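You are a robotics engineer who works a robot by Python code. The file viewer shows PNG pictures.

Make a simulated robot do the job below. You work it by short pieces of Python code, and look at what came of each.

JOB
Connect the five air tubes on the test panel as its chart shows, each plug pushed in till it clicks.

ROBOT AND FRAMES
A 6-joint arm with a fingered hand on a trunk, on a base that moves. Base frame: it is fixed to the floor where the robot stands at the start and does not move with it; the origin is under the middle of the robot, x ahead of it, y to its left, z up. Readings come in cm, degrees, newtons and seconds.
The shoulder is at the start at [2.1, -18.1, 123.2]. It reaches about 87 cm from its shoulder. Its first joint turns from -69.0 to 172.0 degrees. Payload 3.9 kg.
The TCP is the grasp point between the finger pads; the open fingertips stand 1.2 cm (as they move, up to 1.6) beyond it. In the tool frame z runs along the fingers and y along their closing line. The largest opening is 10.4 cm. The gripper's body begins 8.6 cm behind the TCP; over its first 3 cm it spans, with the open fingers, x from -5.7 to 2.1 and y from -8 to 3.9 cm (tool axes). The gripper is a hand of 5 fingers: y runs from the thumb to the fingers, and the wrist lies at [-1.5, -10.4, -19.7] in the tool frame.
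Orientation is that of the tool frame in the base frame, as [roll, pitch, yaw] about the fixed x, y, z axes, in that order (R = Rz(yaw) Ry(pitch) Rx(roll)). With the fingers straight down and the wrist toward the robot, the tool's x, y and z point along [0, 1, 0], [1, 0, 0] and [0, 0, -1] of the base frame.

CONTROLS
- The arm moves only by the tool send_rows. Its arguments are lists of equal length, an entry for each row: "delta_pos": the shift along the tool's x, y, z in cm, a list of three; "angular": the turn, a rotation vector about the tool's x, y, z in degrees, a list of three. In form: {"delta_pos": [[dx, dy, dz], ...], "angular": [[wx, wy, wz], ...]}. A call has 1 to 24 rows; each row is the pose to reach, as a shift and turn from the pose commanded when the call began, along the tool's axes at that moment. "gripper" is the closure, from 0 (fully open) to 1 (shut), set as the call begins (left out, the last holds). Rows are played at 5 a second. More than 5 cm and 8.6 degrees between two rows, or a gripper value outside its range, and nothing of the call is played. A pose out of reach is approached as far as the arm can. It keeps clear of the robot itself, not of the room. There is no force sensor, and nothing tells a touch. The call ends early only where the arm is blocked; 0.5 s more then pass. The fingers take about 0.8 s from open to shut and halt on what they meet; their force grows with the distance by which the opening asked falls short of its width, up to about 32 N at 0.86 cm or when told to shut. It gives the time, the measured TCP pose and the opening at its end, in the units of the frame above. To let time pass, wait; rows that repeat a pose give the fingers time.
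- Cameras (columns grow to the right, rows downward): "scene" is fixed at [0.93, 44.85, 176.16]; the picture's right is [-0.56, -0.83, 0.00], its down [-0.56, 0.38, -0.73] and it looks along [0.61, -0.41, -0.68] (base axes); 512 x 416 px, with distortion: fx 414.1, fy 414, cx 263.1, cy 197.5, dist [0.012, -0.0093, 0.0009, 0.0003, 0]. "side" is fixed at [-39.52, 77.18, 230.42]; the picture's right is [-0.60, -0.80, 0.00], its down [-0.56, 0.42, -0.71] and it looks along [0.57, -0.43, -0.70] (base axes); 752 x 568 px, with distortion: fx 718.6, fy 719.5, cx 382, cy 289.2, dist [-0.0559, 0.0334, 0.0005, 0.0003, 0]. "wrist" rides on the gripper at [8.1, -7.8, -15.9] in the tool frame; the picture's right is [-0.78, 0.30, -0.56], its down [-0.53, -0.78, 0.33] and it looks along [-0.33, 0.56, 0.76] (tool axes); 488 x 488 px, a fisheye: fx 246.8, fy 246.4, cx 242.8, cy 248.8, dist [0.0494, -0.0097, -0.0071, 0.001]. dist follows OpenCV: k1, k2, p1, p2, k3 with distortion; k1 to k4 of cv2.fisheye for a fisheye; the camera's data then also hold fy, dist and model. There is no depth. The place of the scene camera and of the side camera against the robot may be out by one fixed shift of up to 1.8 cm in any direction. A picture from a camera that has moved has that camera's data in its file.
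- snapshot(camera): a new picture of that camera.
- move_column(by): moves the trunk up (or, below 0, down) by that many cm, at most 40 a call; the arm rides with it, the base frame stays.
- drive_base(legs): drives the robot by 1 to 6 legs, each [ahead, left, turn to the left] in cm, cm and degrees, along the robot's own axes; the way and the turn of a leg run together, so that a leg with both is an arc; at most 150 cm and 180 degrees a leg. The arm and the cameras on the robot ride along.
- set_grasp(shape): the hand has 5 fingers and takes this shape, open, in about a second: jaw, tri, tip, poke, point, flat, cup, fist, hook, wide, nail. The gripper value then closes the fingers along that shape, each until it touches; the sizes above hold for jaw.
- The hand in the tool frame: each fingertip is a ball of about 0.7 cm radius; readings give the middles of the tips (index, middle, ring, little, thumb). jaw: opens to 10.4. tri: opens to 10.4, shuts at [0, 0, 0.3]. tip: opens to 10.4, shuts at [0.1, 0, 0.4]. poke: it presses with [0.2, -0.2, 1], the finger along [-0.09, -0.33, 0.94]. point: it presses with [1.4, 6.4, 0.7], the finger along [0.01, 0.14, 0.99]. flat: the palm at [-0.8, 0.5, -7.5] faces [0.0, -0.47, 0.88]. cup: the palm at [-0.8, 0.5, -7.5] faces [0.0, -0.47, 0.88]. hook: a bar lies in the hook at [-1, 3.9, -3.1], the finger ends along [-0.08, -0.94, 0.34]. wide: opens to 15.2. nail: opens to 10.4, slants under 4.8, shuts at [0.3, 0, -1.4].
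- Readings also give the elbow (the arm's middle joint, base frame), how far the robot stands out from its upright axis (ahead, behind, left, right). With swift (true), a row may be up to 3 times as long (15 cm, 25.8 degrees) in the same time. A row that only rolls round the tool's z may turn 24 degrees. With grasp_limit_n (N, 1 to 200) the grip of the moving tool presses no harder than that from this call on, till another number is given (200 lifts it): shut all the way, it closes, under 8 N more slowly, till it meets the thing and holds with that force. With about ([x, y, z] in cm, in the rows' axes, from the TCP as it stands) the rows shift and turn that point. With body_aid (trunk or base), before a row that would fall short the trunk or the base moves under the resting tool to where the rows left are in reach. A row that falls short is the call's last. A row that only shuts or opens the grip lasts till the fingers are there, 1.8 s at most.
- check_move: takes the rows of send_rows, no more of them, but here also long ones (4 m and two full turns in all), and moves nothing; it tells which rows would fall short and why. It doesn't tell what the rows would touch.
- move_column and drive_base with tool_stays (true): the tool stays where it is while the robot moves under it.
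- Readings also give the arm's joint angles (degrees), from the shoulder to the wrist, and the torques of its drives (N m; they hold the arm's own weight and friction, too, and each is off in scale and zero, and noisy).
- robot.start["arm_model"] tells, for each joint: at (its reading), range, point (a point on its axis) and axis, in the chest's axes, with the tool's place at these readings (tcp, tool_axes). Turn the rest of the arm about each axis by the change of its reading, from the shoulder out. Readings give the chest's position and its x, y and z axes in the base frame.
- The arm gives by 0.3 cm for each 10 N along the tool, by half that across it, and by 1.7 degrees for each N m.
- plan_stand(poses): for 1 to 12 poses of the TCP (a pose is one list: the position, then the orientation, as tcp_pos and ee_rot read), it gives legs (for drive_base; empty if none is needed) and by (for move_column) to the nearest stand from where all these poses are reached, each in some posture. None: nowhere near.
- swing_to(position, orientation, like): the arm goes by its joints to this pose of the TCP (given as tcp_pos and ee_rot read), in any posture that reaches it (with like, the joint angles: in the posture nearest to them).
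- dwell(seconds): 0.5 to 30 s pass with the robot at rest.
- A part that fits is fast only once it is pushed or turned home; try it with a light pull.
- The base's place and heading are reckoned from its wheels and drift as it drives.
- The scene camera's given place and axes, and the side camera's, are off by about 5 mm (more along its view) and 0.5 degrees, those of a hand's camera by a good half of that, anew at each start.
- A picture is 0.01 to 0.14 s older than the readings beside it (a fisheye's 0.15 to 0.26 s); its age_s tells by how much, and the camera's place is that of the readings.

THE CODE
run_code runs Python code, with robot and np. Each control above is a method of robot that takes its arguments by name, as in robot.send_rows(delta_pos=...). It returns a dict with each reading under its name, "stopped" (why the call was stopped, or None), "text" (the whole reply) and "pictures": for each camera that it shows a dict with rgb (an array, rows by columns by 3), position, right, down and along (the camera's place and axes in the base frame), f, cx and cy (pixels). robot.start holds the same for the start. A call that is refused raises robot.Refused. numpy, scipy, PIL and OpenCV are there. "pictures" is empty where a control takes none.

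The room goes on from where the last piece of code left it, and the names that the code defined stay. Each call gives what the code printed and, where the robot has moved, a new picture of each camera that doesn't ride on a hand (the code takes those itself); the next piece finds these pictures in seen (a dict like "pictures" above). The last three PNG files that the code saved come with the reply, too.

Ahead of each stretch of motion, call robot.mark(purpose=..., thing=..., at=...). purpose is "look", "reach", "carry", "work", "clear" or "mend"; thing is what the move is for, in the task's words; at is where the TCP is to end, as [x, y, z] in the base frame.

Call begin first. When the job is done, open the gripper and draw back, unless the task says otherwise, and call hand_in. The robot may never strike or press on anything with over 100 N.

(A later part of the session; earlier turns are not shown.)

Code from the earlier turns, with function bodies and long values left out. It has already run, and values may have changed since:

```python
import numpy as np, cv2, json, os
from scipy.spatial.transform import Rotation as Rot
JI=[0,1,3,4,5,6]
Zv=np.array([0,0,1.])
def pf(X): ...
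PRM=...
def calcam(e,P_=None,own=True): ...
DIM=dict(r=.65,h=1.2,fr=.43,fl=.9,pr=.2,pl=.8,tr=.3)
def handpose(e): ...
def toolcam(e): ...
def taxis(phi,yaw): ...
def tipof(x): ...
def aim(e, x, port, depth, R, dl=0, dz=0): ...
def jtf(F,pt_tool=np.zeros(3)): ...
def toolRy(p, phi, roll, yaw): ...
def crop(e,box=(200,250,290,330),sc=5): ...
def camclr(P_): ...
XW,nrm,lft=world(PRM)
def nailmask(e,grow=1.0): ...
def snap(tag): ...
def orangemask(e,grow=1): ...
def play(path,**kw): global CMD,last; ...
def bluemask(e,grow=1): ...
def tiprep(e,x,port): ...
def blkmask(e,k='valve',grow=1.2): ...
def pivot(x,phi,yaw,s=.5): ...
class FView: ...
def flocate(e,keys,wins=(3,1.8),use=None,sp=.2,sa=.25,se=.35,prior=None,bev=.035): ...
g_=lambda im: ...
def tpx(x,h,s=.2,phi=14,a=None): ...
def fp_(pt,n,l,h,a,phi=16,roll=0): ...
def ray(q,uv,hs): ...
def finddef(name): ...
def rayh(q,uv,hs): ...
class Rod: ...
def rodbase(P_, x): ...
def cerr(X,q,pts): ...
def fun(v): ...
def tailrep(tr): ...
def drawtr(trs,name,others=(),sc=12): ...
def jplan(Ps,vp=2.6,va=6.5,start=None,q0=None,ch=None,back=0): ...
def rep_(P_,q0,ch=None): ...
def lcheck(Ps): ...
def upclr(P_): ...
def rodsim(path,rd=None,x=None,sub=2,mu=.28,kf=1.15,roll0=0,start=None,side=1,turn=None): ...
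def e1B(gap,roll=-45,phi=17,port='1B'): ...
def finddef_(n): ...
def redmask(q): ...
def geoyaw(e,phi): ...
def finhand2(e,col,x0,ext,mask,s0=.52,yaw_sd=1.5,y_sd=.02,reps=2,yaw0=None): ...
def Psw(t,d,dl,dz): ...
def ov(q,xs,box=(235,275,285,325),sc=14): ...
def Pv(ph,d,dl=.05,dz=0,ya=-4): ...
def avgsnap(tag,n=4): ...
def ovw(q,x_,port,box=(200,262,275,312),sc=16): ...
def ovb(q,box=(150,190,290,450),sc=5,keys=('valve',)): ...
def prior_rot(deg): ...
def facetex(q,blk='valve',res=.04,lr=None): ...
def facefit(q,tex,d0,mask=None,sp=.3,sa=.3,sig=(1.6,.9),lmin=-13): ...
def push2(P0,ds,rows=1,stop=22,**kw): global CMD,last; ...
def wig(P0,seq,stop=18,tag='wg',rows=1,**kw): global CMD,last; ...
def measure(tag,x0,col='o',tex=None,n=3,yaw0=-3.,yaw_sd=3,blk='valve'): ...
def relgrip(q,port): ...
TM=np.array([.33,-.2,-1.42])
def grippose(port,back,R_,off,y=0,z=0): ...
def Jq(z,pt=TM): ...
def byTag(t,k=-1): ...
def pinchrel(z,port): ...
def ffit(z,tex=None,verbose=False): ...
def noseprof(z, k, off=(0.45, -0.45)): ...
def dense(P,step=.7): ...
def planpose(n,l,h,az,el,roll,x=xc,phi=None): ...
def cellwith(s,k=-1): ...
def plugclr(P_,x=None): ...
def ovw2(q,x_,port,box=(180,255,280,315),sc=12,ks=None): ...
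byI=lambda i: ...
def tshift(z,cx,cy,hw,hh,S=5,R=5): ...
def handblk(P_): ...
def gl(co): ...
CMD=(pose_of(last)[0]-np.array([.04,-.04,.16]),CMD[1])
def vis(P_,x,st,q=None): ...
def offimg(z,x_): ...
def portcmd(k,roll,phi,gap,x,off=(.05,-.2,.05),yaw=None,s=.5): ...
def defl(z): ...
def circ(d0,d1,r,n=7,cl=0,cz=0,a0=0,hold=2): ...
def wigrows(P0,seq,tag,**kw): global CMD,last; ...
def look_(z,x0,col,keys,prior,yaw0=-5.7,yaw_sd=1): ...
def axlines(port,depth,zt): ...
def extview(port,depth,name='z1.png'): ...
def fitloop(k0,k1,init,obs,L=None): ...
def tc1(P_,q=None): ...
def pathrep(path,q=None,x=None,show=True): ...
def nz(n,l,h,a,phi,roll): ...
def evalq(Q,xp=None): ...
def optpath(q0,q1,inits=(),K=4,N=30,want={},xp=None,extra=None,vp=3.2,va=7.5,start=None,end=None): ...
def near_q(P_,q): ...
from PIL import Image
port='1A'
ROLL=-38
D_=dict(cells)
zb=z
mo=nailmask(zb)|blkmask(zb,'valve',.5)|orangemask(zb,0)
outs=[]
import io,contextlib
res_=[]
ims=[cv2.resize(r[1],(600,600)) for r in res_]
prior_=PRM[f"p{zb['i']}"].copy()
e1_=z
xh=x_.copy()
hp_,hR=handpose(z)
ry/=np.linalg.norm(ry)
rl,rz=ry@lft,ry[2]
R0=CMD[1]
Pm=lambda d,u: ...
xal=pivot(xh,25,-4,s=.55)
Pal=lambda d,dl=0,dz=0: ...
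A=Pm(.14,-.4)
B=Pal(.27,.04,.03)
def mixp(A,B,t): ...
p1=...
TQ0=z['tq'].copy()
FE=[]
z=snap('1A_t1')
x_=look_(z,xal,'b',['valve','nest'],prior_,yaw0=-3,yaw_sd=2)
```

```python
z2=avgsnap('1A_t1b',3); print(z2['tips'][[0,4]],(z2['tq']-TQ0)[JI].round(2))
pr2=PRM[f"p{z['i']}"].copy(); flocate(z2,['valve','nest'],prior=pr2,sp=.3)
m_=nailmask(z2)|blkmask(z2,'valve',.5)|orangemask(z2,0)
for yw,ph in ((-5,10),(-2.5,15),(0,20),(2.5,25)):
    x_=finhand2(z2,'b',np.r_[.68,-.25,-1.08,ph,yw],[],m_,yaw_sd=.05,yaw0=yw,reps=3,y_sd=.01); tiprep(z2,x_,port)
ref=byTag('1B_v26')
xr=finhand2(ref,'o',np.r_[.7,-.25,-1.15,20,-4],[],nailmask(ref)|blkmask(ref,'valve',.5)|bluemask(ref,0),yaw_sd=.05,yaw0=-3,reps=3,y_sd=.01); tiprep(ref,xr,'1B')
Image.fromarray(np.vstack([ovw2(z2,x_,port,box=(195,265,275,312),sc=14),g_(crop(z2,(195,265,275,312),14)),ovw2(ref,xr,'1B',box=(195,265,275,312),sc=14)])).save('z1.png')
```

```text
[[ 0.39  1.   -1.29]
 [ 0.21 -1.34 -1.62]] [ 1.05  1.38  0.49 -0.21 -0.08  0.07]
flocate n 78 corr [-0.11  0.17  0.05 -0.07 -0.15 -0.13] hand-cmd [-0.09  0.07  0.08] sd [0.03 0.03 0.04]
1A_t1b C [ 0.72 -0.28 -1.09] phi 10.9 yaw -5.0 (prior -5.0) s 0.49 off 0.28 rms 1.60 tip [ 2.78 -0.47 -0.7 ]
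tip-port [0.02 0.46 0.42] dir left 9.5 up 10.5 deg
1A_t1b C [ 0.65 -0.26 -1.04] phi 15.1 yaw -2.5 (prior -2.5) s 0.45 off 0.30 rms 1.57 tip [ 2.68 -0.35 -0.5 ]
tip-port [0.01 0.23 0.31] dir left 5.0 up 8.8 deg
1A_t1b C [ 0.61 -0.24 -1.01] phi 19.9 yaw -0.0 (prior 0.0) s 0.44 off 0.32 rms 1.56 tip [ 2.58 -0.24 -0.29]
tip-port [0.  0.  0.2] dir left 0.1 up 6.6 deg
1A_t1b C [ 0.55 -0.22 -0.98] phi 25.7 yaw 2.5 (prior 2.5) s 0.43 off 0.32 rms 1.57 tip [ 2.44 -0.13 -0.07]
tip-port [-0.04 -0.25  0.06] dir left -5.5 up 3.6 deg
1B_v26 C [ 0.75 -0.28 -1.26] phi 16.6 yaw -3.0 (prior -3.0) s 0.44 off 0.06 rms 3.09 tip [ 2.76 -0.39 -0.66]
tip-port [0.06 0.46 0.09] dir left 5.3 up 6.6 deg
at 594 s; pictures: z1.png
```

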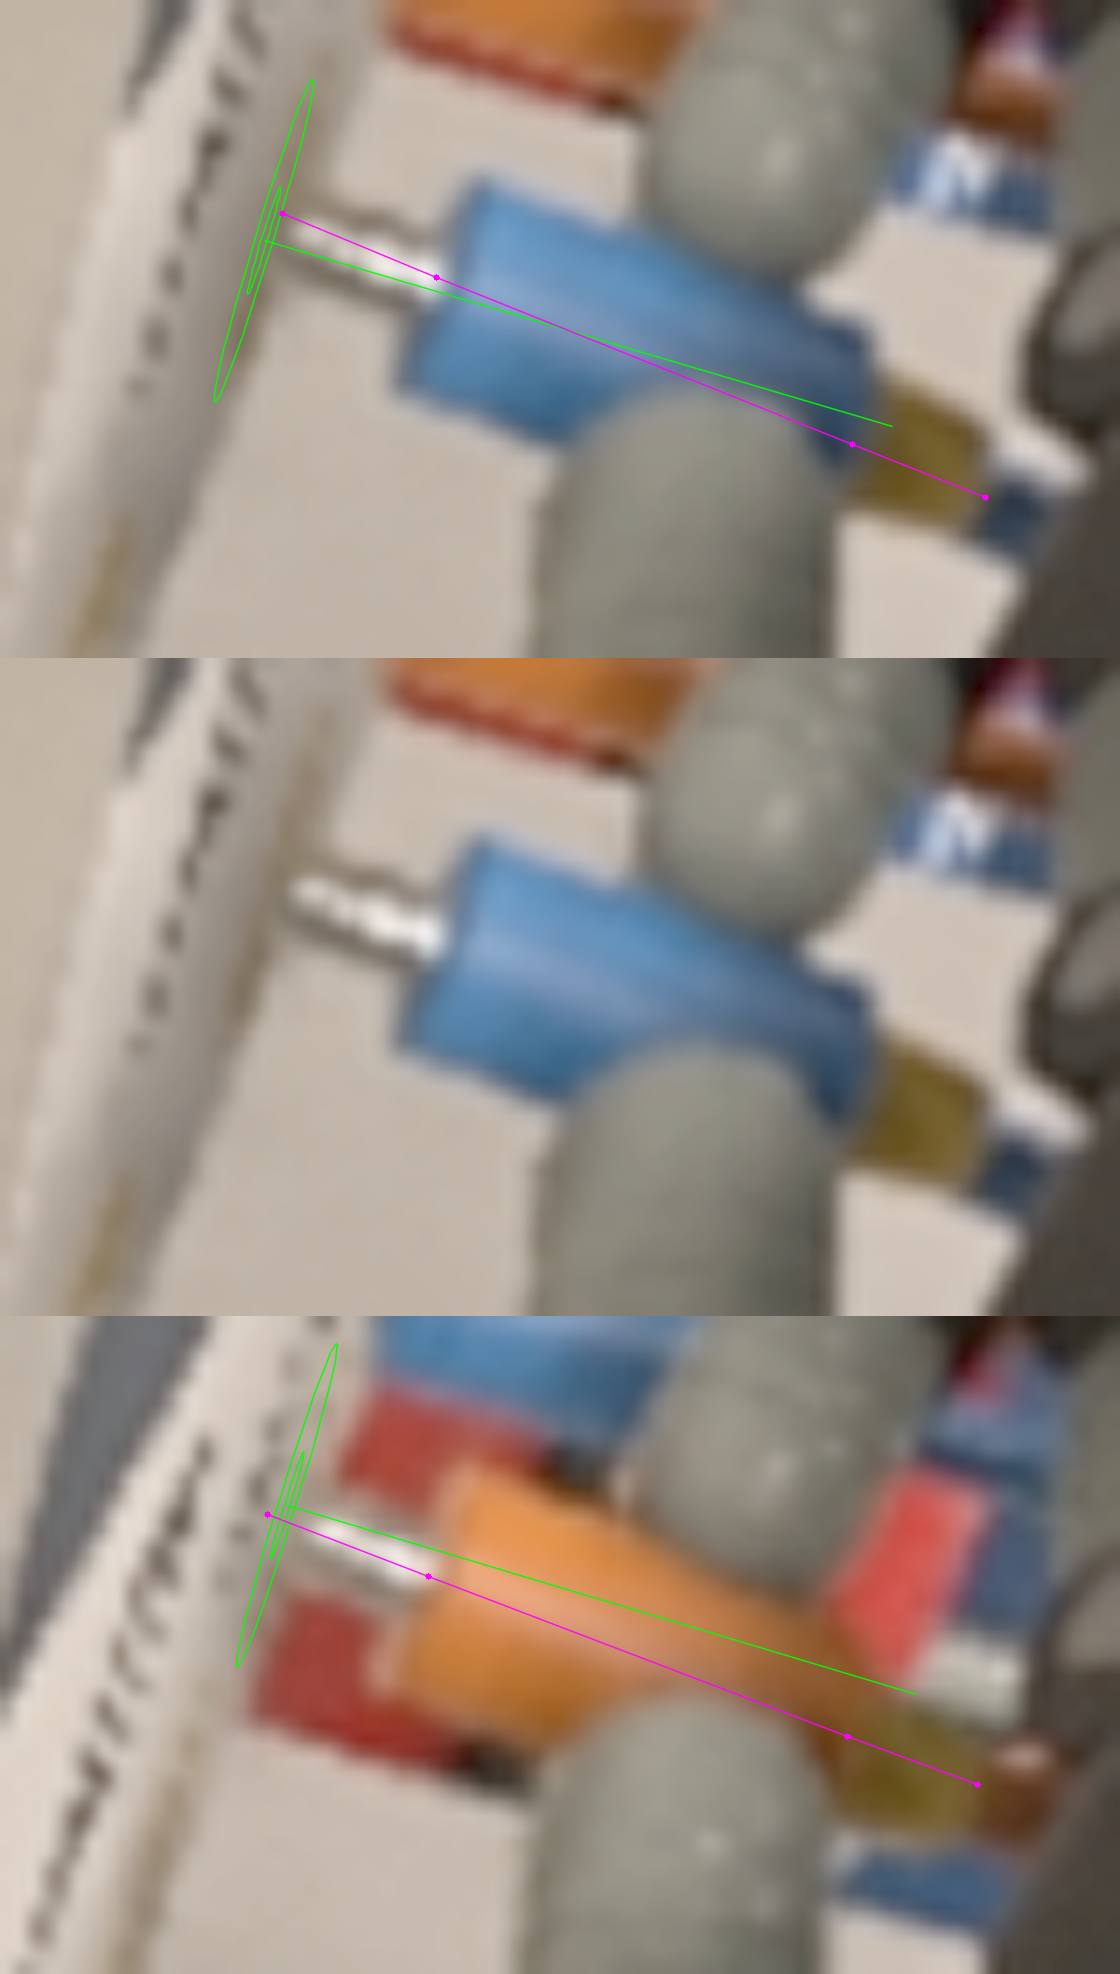

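```python
P0=Pal(0,.04,.03); TQ0=z2['tq'].copy(); p0=pf(z2['tcp']); FE=[z2]
F=wigrows(P0,circ(.36,.66,.15,a0=180,cz=.02),'1A_t2',gripper=1.0,grasp_limit_n=18)
z=FE[-1]; x_=look_(z,np.r_[.6,-.25,-1.0,20,-1],'b',['valve','nest'],PRM[f"p{z2['i']}"],yaw0=-1,yaw_sd=1)
Image.fromarray(np.vstack([ovw2(z,x_,port,box=(195,265,275,312),sc=14),g_(crop(z,(195,265,275,312),14))])).save('z1.png')
```

```text
1A_t2 cmd [0.66 0.   0.02] tcp moved [0.3  0.08 0.11] F -0.1 [ 0.17 -0.18  0.11 -0.02 -0.02  0.04] [ 0.32  0.86 -1.41] [ 0.21 -1.34 -1.62] None
flocate n 57 corr [-0.01  0.09 -0.07 -0.07 -0.39 -0.2 ] hand-cmd [-0.08  0.06  0.05] sd [0.03 0.03 0.04]
1A_t2 C [ 0.54 -0.32 -1.24] phi 15.9 yaw -2.2 (prior -1.0) s 0.34 off 0.19 rms 1.54 tip [ 2.55 -0.4  -0.66]
tip-port [0.22 0.34 0.35] dir left 4.4 up 8.7 deg
at 595 s; pictures: scene, side, z1.png
```

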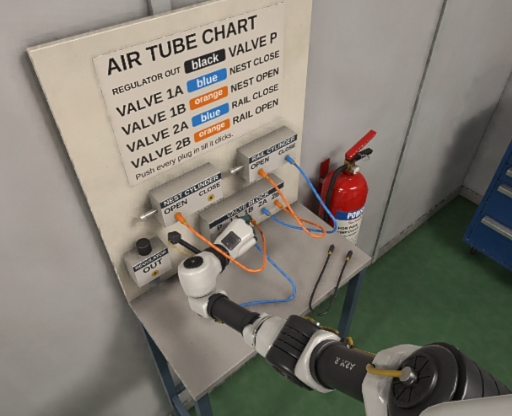

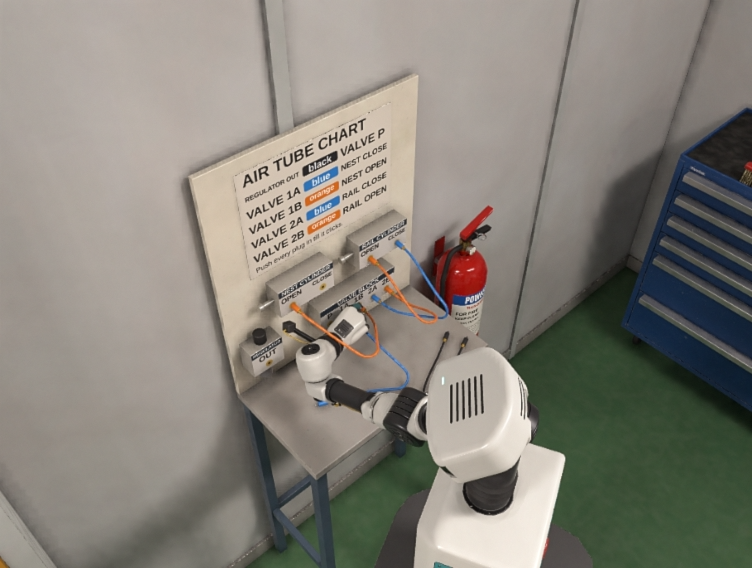

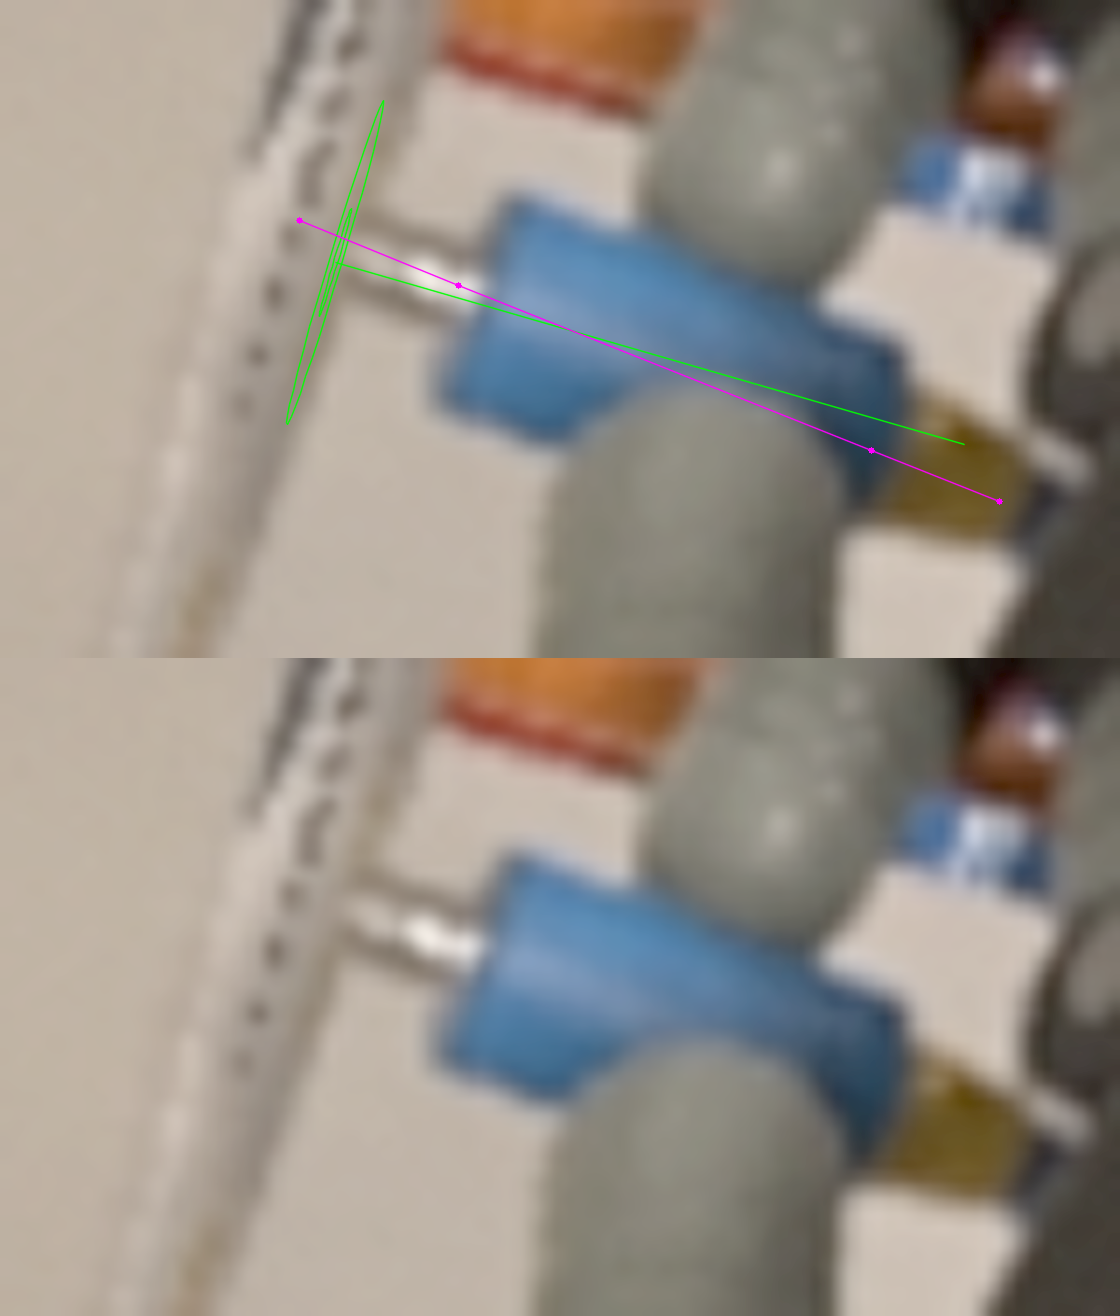

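```python
F=wigrows(P0,[(.66,-.04,.12)]+circ(.75,1.2,.15,a0=90,cl=-.06,cz=.2),'1A_t3',gripper=1.0,grasp_limit_n=200)
z=FE[-1]; x_=look_(z,np.r_[.45,-.28,-1.15,22,-2],'b',['valve','nest'],PRM[f"p{FE[-2]['i']}"],yaw0=-2,yaw_sd=1)
Image.fromarray(np.vstack([ovw2(z,x_,port,box=(195,265,275,312),sc=14),g_(crop(z,(195,265,275,312),14))])).save('z1.png')
```

```text
1A_t3 cmd [ 1.2  -0.06  0.2 ] tcp moved [ 0.44 -0.01  0.09] F 7.8 [ 3.41  0.68  1.68 -0.58  1.45  0.18] [ 0.34  0.83 -1.21] [ 0.12 -1.22 -1.6 ] None
flocate n 66 corr [-0.03  0.07  0.11 -0.07 -0.01 -0.04] hand-cmd [-0.5   0.02  0.02] sd [0.03 0.03 0.07]
1A_t3 C [ 0.36 -0.28 -1.12] phi 20.4 yaw -3.3 (prior -2.0) s 0.23 off 0.22 rms 1.45 tip [ 2.33 -0.4  -0.39]
tip-port [0.26 0.03 0.22] dir left 2.5 up 4.1 deg
at 598 s; pictures: scene, side, z1.png
```

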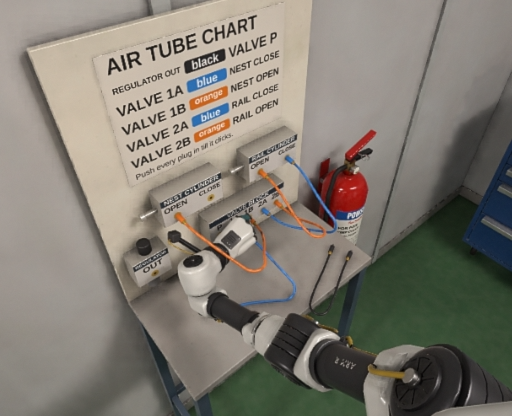

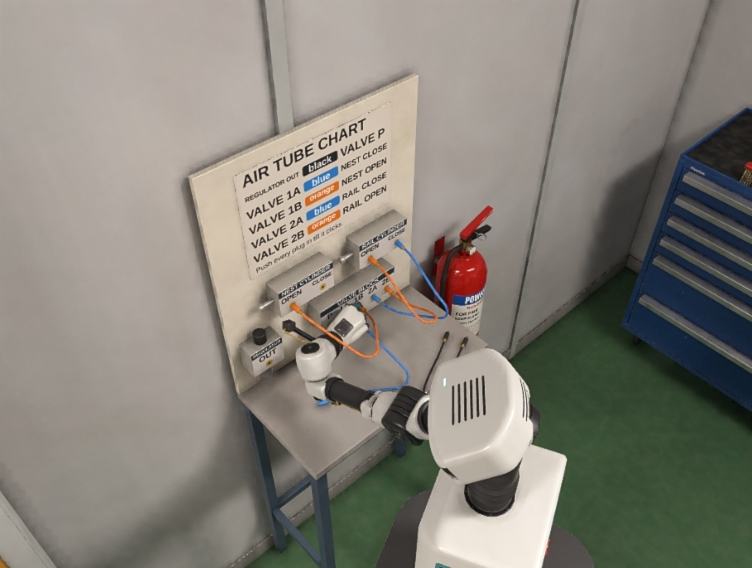

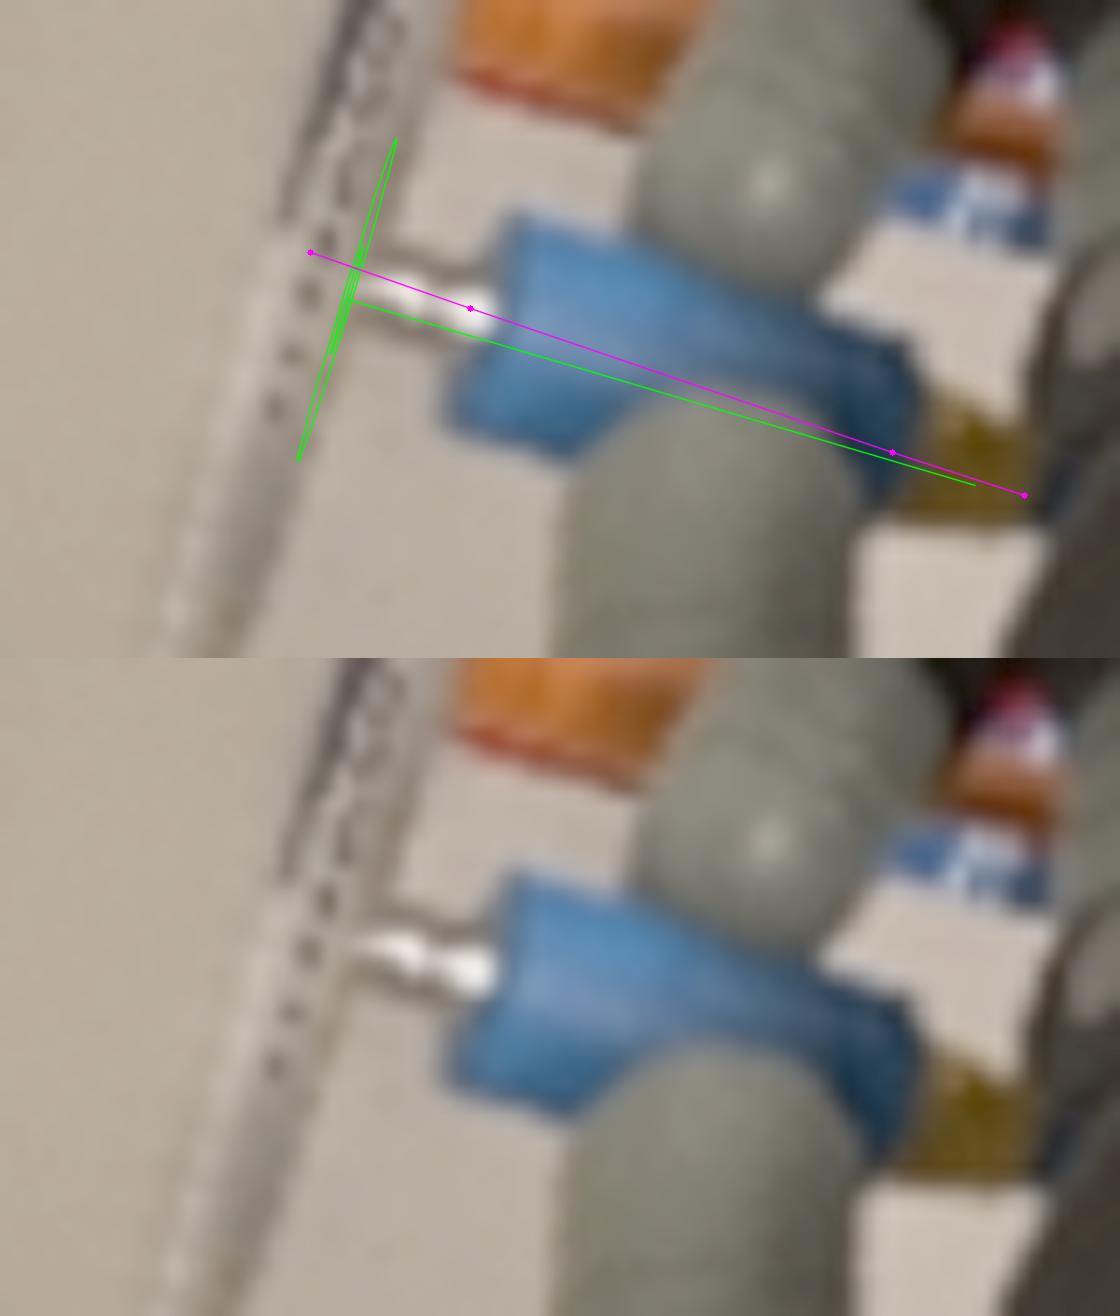

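```python
F=wigrows(P0,circ(1.25,1.6,.2,a0=0,cl=.1,cz=.22,n=9),'1A_t4')
z=FE[-1]; x_=look_(z,np.r_[.3,-.28,-1.15,23,-3],'b',['valve','nest'],PRM[f"p{FE[-2]['i']}"],yaw0=-3,yaw_sd=1)
Image.fromarray(np.vstack([ovw2(z,x_,port,box=(195,265,275,312),sc=14),g_(crop(z,(195,265,275,312),14))])).save('z1.png')
```

```text
1A_t4 cmd [1.6  0.1  0.22] tcp moved [0.69 0.09 0.31] F 14.1 [ 4.62  0.01  2.27 -0.52  2.6   0.19] [ 0.34  0.83 -1.21] [ 0.   -1.21 -1.58] None
flocate n 73 corr [-0.12  0.08 -0.08  0.01  0.01 -0.01] hand-cmd [-0.73 -0.01  0.01] sd [0.02 0.03 0.04]
1A_t4 C [ 0.31 -0.27 -1.13] phi 17.7 yaw -2.6 (prior -3.0) s 0.21 off 0.21 rms 1.43 tip [ 2.3  -0.36 -0.49]
tip-port [0.36 0.17 0.31] dir left 3.5 up 6.7 deg
at 600 s; pictures: scene, side, z1.png
```

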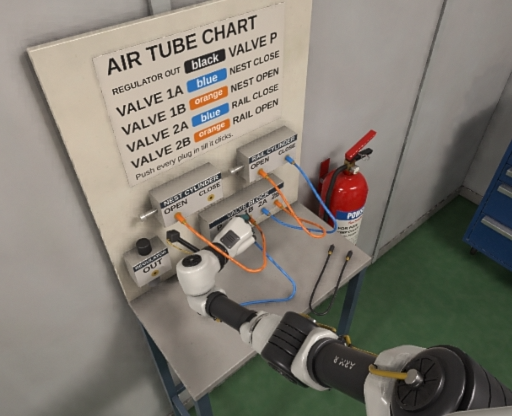

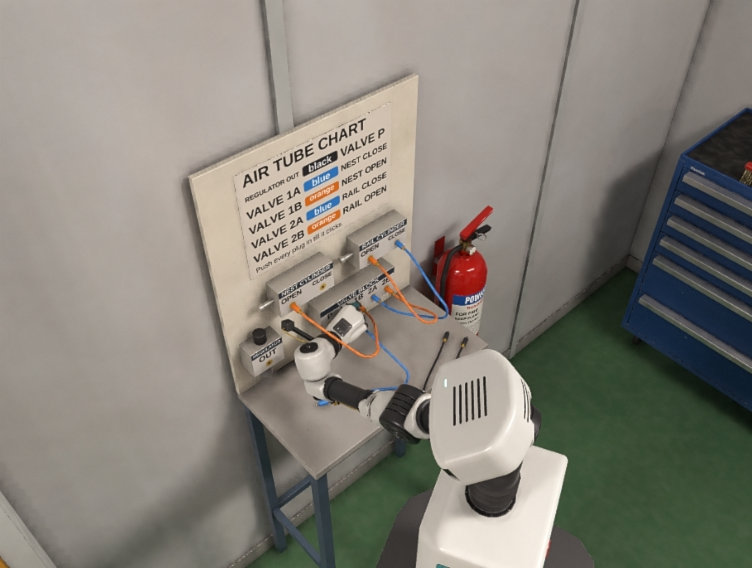

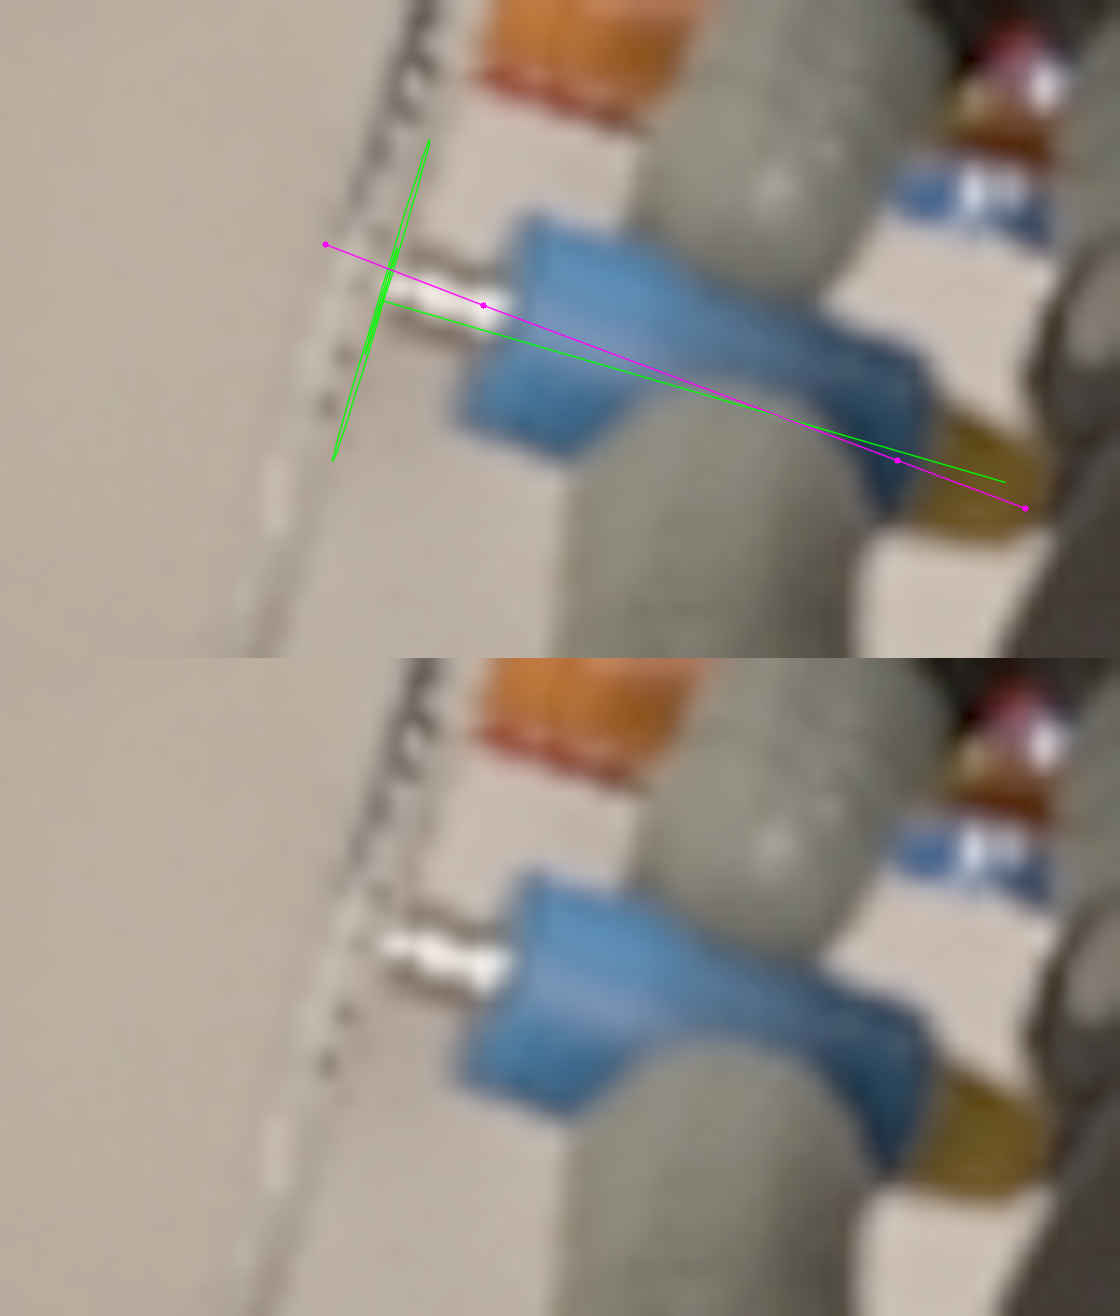

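```python
F=wigrows(P0,[(1.58,.1,.34)]+circ(1.6,1.68,.2,a0=90,cl=.12,cz=.45,n=9),'1A_t5')
z=FE[-1]; x_=look_(z,np.r_[.3,-.28,-1.15,23,-3],'b',['valve','nest'],PRM[f"p{FE[-2]['i']}"],yaw0=-3,yaw_sd=1)
Image.fromarray(np.vstack([ovw2(z,x_,port,box=(195,265,275,312),sc=14),g_(crop(z,(195,265,275,312),14))])).save('z1.png')
```

```text
1A_t5 cmd [1.68 0.12 0.45] tcp moved [0.83 0.08 0.32] F 11.7 [ 5.18  0.8   1.9  -0.88  2.16  0.29] [ 0.34  0.83 -1.21] [-0.02 -1.19 -1.6 ] None
flocate n 64 corr [-0.06 -0.07 -0.12 -0.03 -0.01  0.16] hand-cmd [-0.58 -0.2  -0.24] sd [0.03 0.07 0.04]
1A_t5 C [ 0.09 -0.25 -1.07] phi 22.8 yaw -3.8 (prior -3.0) s 0.07 off 0.33 rms 1.27 tip [ 2.03 -0.39 -0.26]
tip-port [ 0.45 -0.16  0.  ] dir left 1.6 up 1.8 deg
at 603 s; pictures: scene, side, z1.png
```

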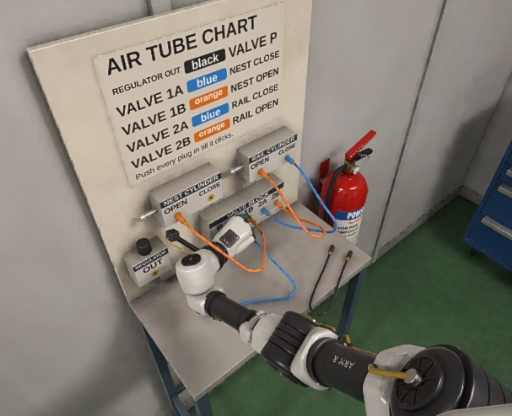

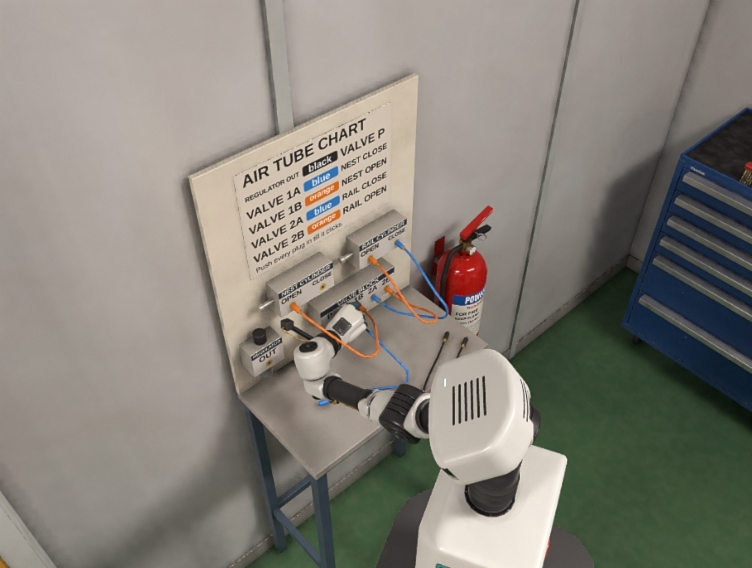

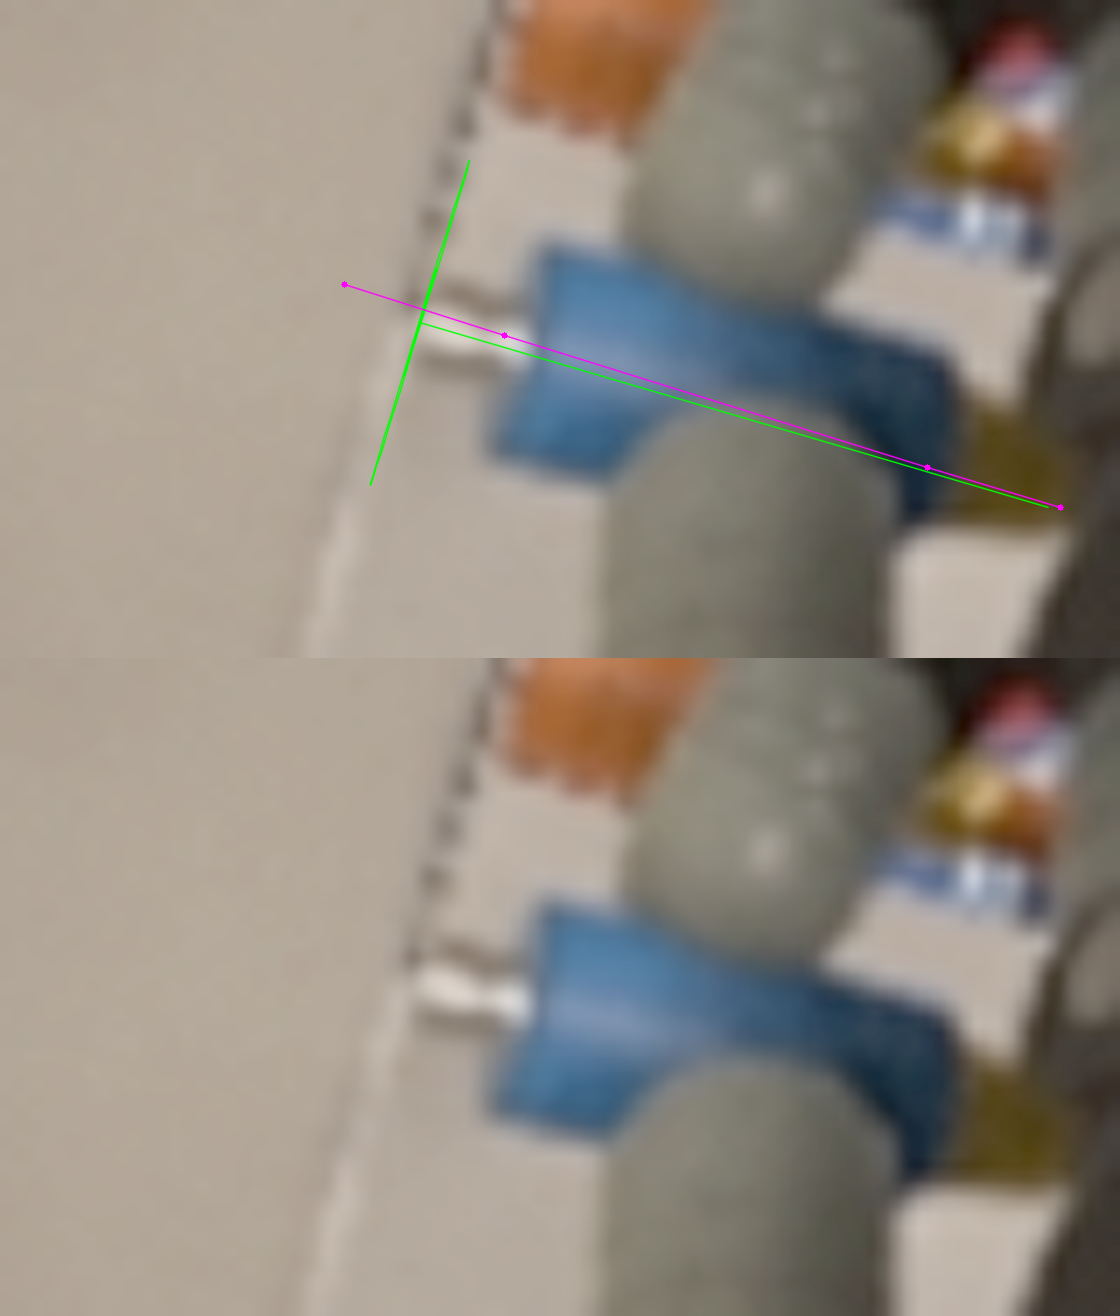

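```python
print(finddef_('relgrip'))
Rg=toolRy(nrm,26,ROLL,-5.5)
Pg=grippose('1A',2.42,Rg,(-.08,0,0),y=0,z=-.1)
print((pf(Pg[0]+Pg[1]@TM)-pf(XW['1A'])).round(2),(pf(CMD[0]+CMD[1]@TM)-pf(XW['1A'])).round(2))
robot.mark(purpose='mend',thing='fresh grip on the blue plug half in VALVE 1A',at=list(map(float,Pg[0])))
Pu=(P0[0]+1.2*nrm+.03*lft+.25*Zv,P0[1]); Pu2=(P0[0]+1.1*nrm+.0*lft+.2*Zv,P0[1])
play([Pu,Pu2]); play([Pu2,Pu2],gripper=.81,grasp_limit_n=200); play([mixp(Pu2,Pg,.6)]+[Pg]*3)
z=avgsnap('1A_rg',3); x_=look_(z,np.r_[1.0,-.3,-1.2,24,-4],'b',['valve','nest'],PRM[f"p{byTag('1A_t1b')['i']}"],yaw0=-3,yaw_sd=3); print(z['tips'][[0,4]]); relgrip(z,'1A')
Image.fromarray(np.vstack([ovw2(z,x_,port,box=(195,262,275,312),sc=14),g_(crop(z,(195,262,275,312),14))])).save('z1.png')
```

```text
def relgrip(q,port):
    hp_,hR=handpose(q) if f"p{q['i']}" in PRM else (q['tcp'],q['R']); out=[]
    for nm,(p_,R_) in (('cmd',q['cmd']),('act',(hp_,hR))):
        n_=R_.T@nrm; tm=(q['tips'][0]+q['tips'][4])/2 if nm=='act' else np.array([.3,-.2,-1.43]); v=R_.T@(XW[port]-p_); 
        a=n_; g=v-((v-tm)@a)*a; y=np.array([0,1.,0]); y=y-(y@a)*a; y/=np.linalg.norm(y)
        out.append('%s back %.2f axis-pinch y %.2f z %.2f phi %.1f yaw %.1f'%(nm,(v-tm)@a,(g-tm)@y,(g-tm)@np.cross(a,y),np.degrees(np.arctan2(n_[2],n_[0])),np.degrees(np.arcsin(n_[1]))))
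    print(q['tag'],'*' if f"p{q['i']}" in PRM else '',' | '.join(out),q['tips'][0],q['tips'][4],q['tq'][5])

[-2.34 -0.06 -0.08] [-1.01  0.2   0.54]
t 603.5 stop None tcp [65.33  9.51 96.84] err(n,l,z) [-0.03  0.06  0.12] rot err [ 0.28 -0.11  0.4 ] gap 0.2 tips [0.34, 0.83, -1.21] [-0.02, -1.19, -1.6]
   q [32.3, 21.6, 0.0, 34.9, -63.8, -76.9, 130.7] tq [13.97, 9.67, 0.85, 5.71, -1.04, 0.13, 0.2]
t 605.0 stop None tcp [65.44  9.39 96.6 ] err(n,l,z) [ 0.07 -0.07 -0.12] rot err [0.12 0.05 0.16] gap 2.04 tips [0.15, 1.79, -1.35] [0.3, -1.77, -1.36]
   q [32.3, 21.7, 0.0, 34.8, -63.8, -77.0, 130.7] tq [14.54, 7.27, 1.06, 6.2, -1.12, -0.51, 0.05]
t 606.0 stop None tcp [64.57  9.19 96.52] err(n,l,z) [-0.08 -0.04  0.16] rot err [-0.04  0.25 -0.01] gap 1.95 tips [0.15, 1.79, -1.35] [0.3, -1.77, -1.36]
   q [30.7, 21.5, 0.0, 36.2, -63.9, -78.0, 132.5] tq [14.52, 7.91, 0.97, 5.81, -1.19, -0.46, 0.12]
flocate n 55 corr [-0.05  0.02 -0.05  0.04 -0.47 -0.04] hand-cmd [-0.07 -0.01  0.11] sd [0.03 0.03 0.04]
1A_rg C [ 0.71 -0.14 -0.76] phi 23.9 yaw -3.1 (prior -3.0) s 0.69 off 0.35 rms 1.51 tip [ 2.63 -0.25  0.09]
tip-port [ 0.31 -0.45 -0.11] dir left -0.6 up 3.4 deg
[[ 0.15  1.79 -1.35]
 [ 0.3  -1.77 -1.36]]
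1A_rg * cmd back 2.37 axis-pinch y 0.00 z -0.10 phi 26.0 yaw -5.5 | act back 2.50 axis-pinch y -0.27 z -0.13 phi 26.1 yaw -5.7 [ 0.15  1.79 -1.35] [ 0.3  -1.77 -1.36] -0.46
at 606 s; pictures: scene, side, z1.png
```

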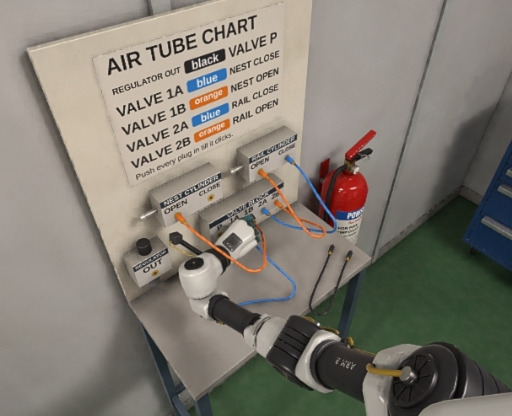

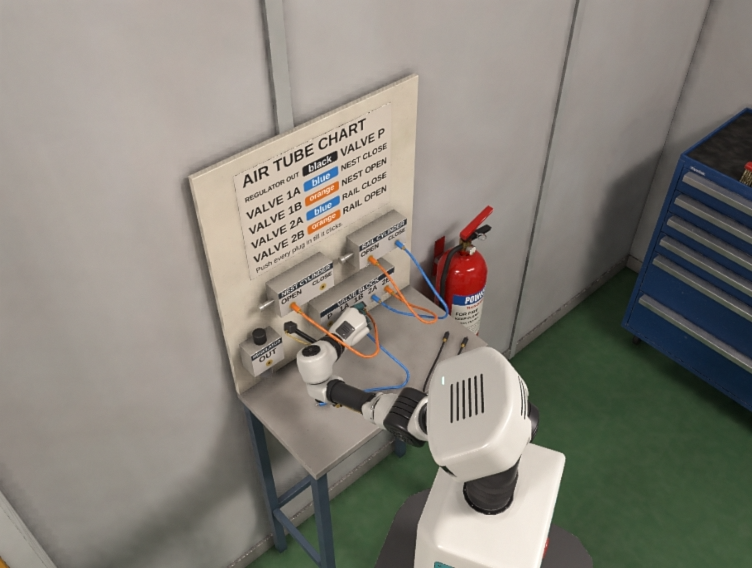

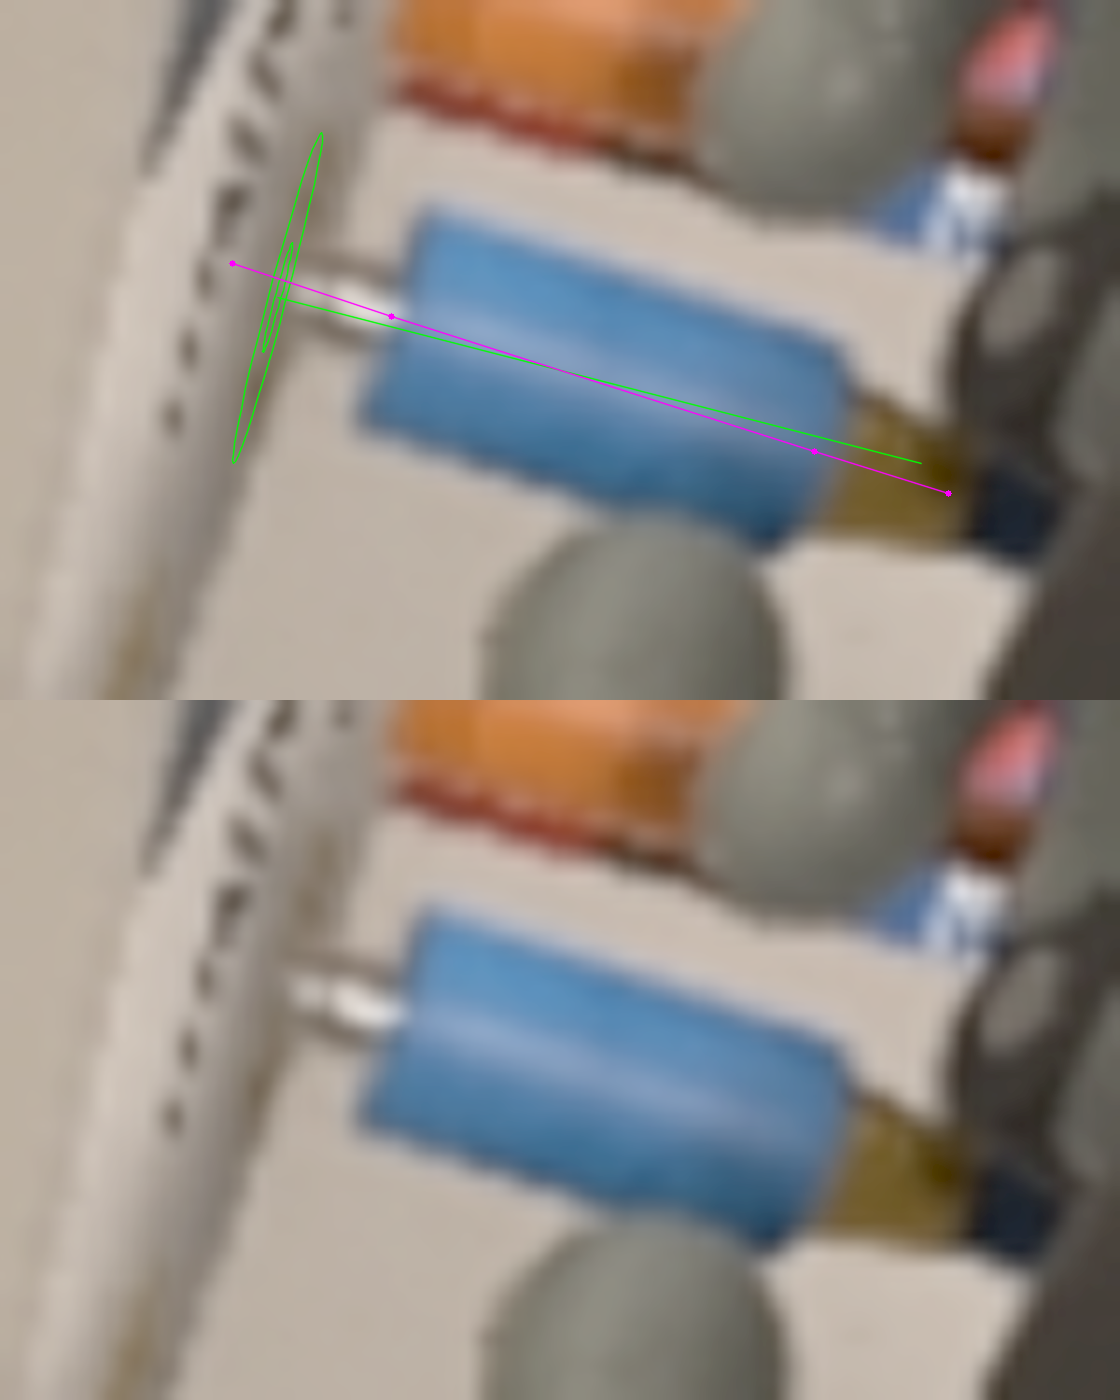

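```python
robot.mark(purpose='work',thing='blue plug into port VALVE 1A till it clicks',at=list(map(float,Pg[0]+.6*nrm)))
play([Pg]*3,gripper=1.0,grasp_limit_n=200); qg=snap('1A_g'); qg['rings']={}; TQ0=qg['tq'].copy(); p0=pf(qg['tcp']); FE=[qg]; print(qg['tips'][[0,4]])
F=wigrows(Pg,[(.35,.03,.02)]+circ(.65,1.2,.18,a0=90,cl=.1,cz=.06,n=9),'1A_w1')
z=FE[-1]; x_=look_(z,np.r_[.9,-.28,-1.15,25,-5],'b',['valve','nest'],PRM[f"p{byTag('1A_rg')['i']}"],yaw0=-5,yaw_sd=1)
Image.fromarray(np.vstack([g_(crop(qg,(195,265,275,312),14)),ovw2(z,x_,port,box=(195,265,275,312),sc=14)])).save('z1.png')
```

```text
t 607.8 stop None tcp [64.75  9.34 96.29] err(n,l,z) [ 0.11  0.09 -0.07] rot err [-0.04  0.25  0.09] gap 0.44 tips [0.39, 0.76, -1.47] [0.32, -1.3, -1.49]
   q [30.8, 21.5, 0.0, 35.9, -64.1, -77.9, 132.6] tq [13.84, 9.37, 0.87, 6.29, -1.27, -0.69, 0.14]
[[ 0.39  0.76 -1.47]
 [ 0.32 -1.3  -1.49]]
1A_w1 cmd [1.2  0.1  0.06] tcp moved [ 0.3  -0.24  0.14] F 19.8 [ 6.69 -1.18  2.64 -0.97  3.61  0.28] [ 0.39  0.76 -1.47] [-0.01 -1.22 -1.62] None
flocate n 71 corr [-0.07  0.05  0.02 -0.13  0.04 -0.06] hand-cmd [-0.88 -0.21  0.07] sd [0.02 0.03 0.04]
1A_w1 C [ 0.64 -0.31 -1.48] phi 27.1 yaw -5.0 (prior -5.0) s 0.44 off -0.14 rms 1.54 tip [ 2.5  -0.5  -0.52]
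tip-port [ 0.35 -0.03  0.11] dir left -1.3 up -0.6 deg
at 610 s; pictures: scene, side, z1.png
```

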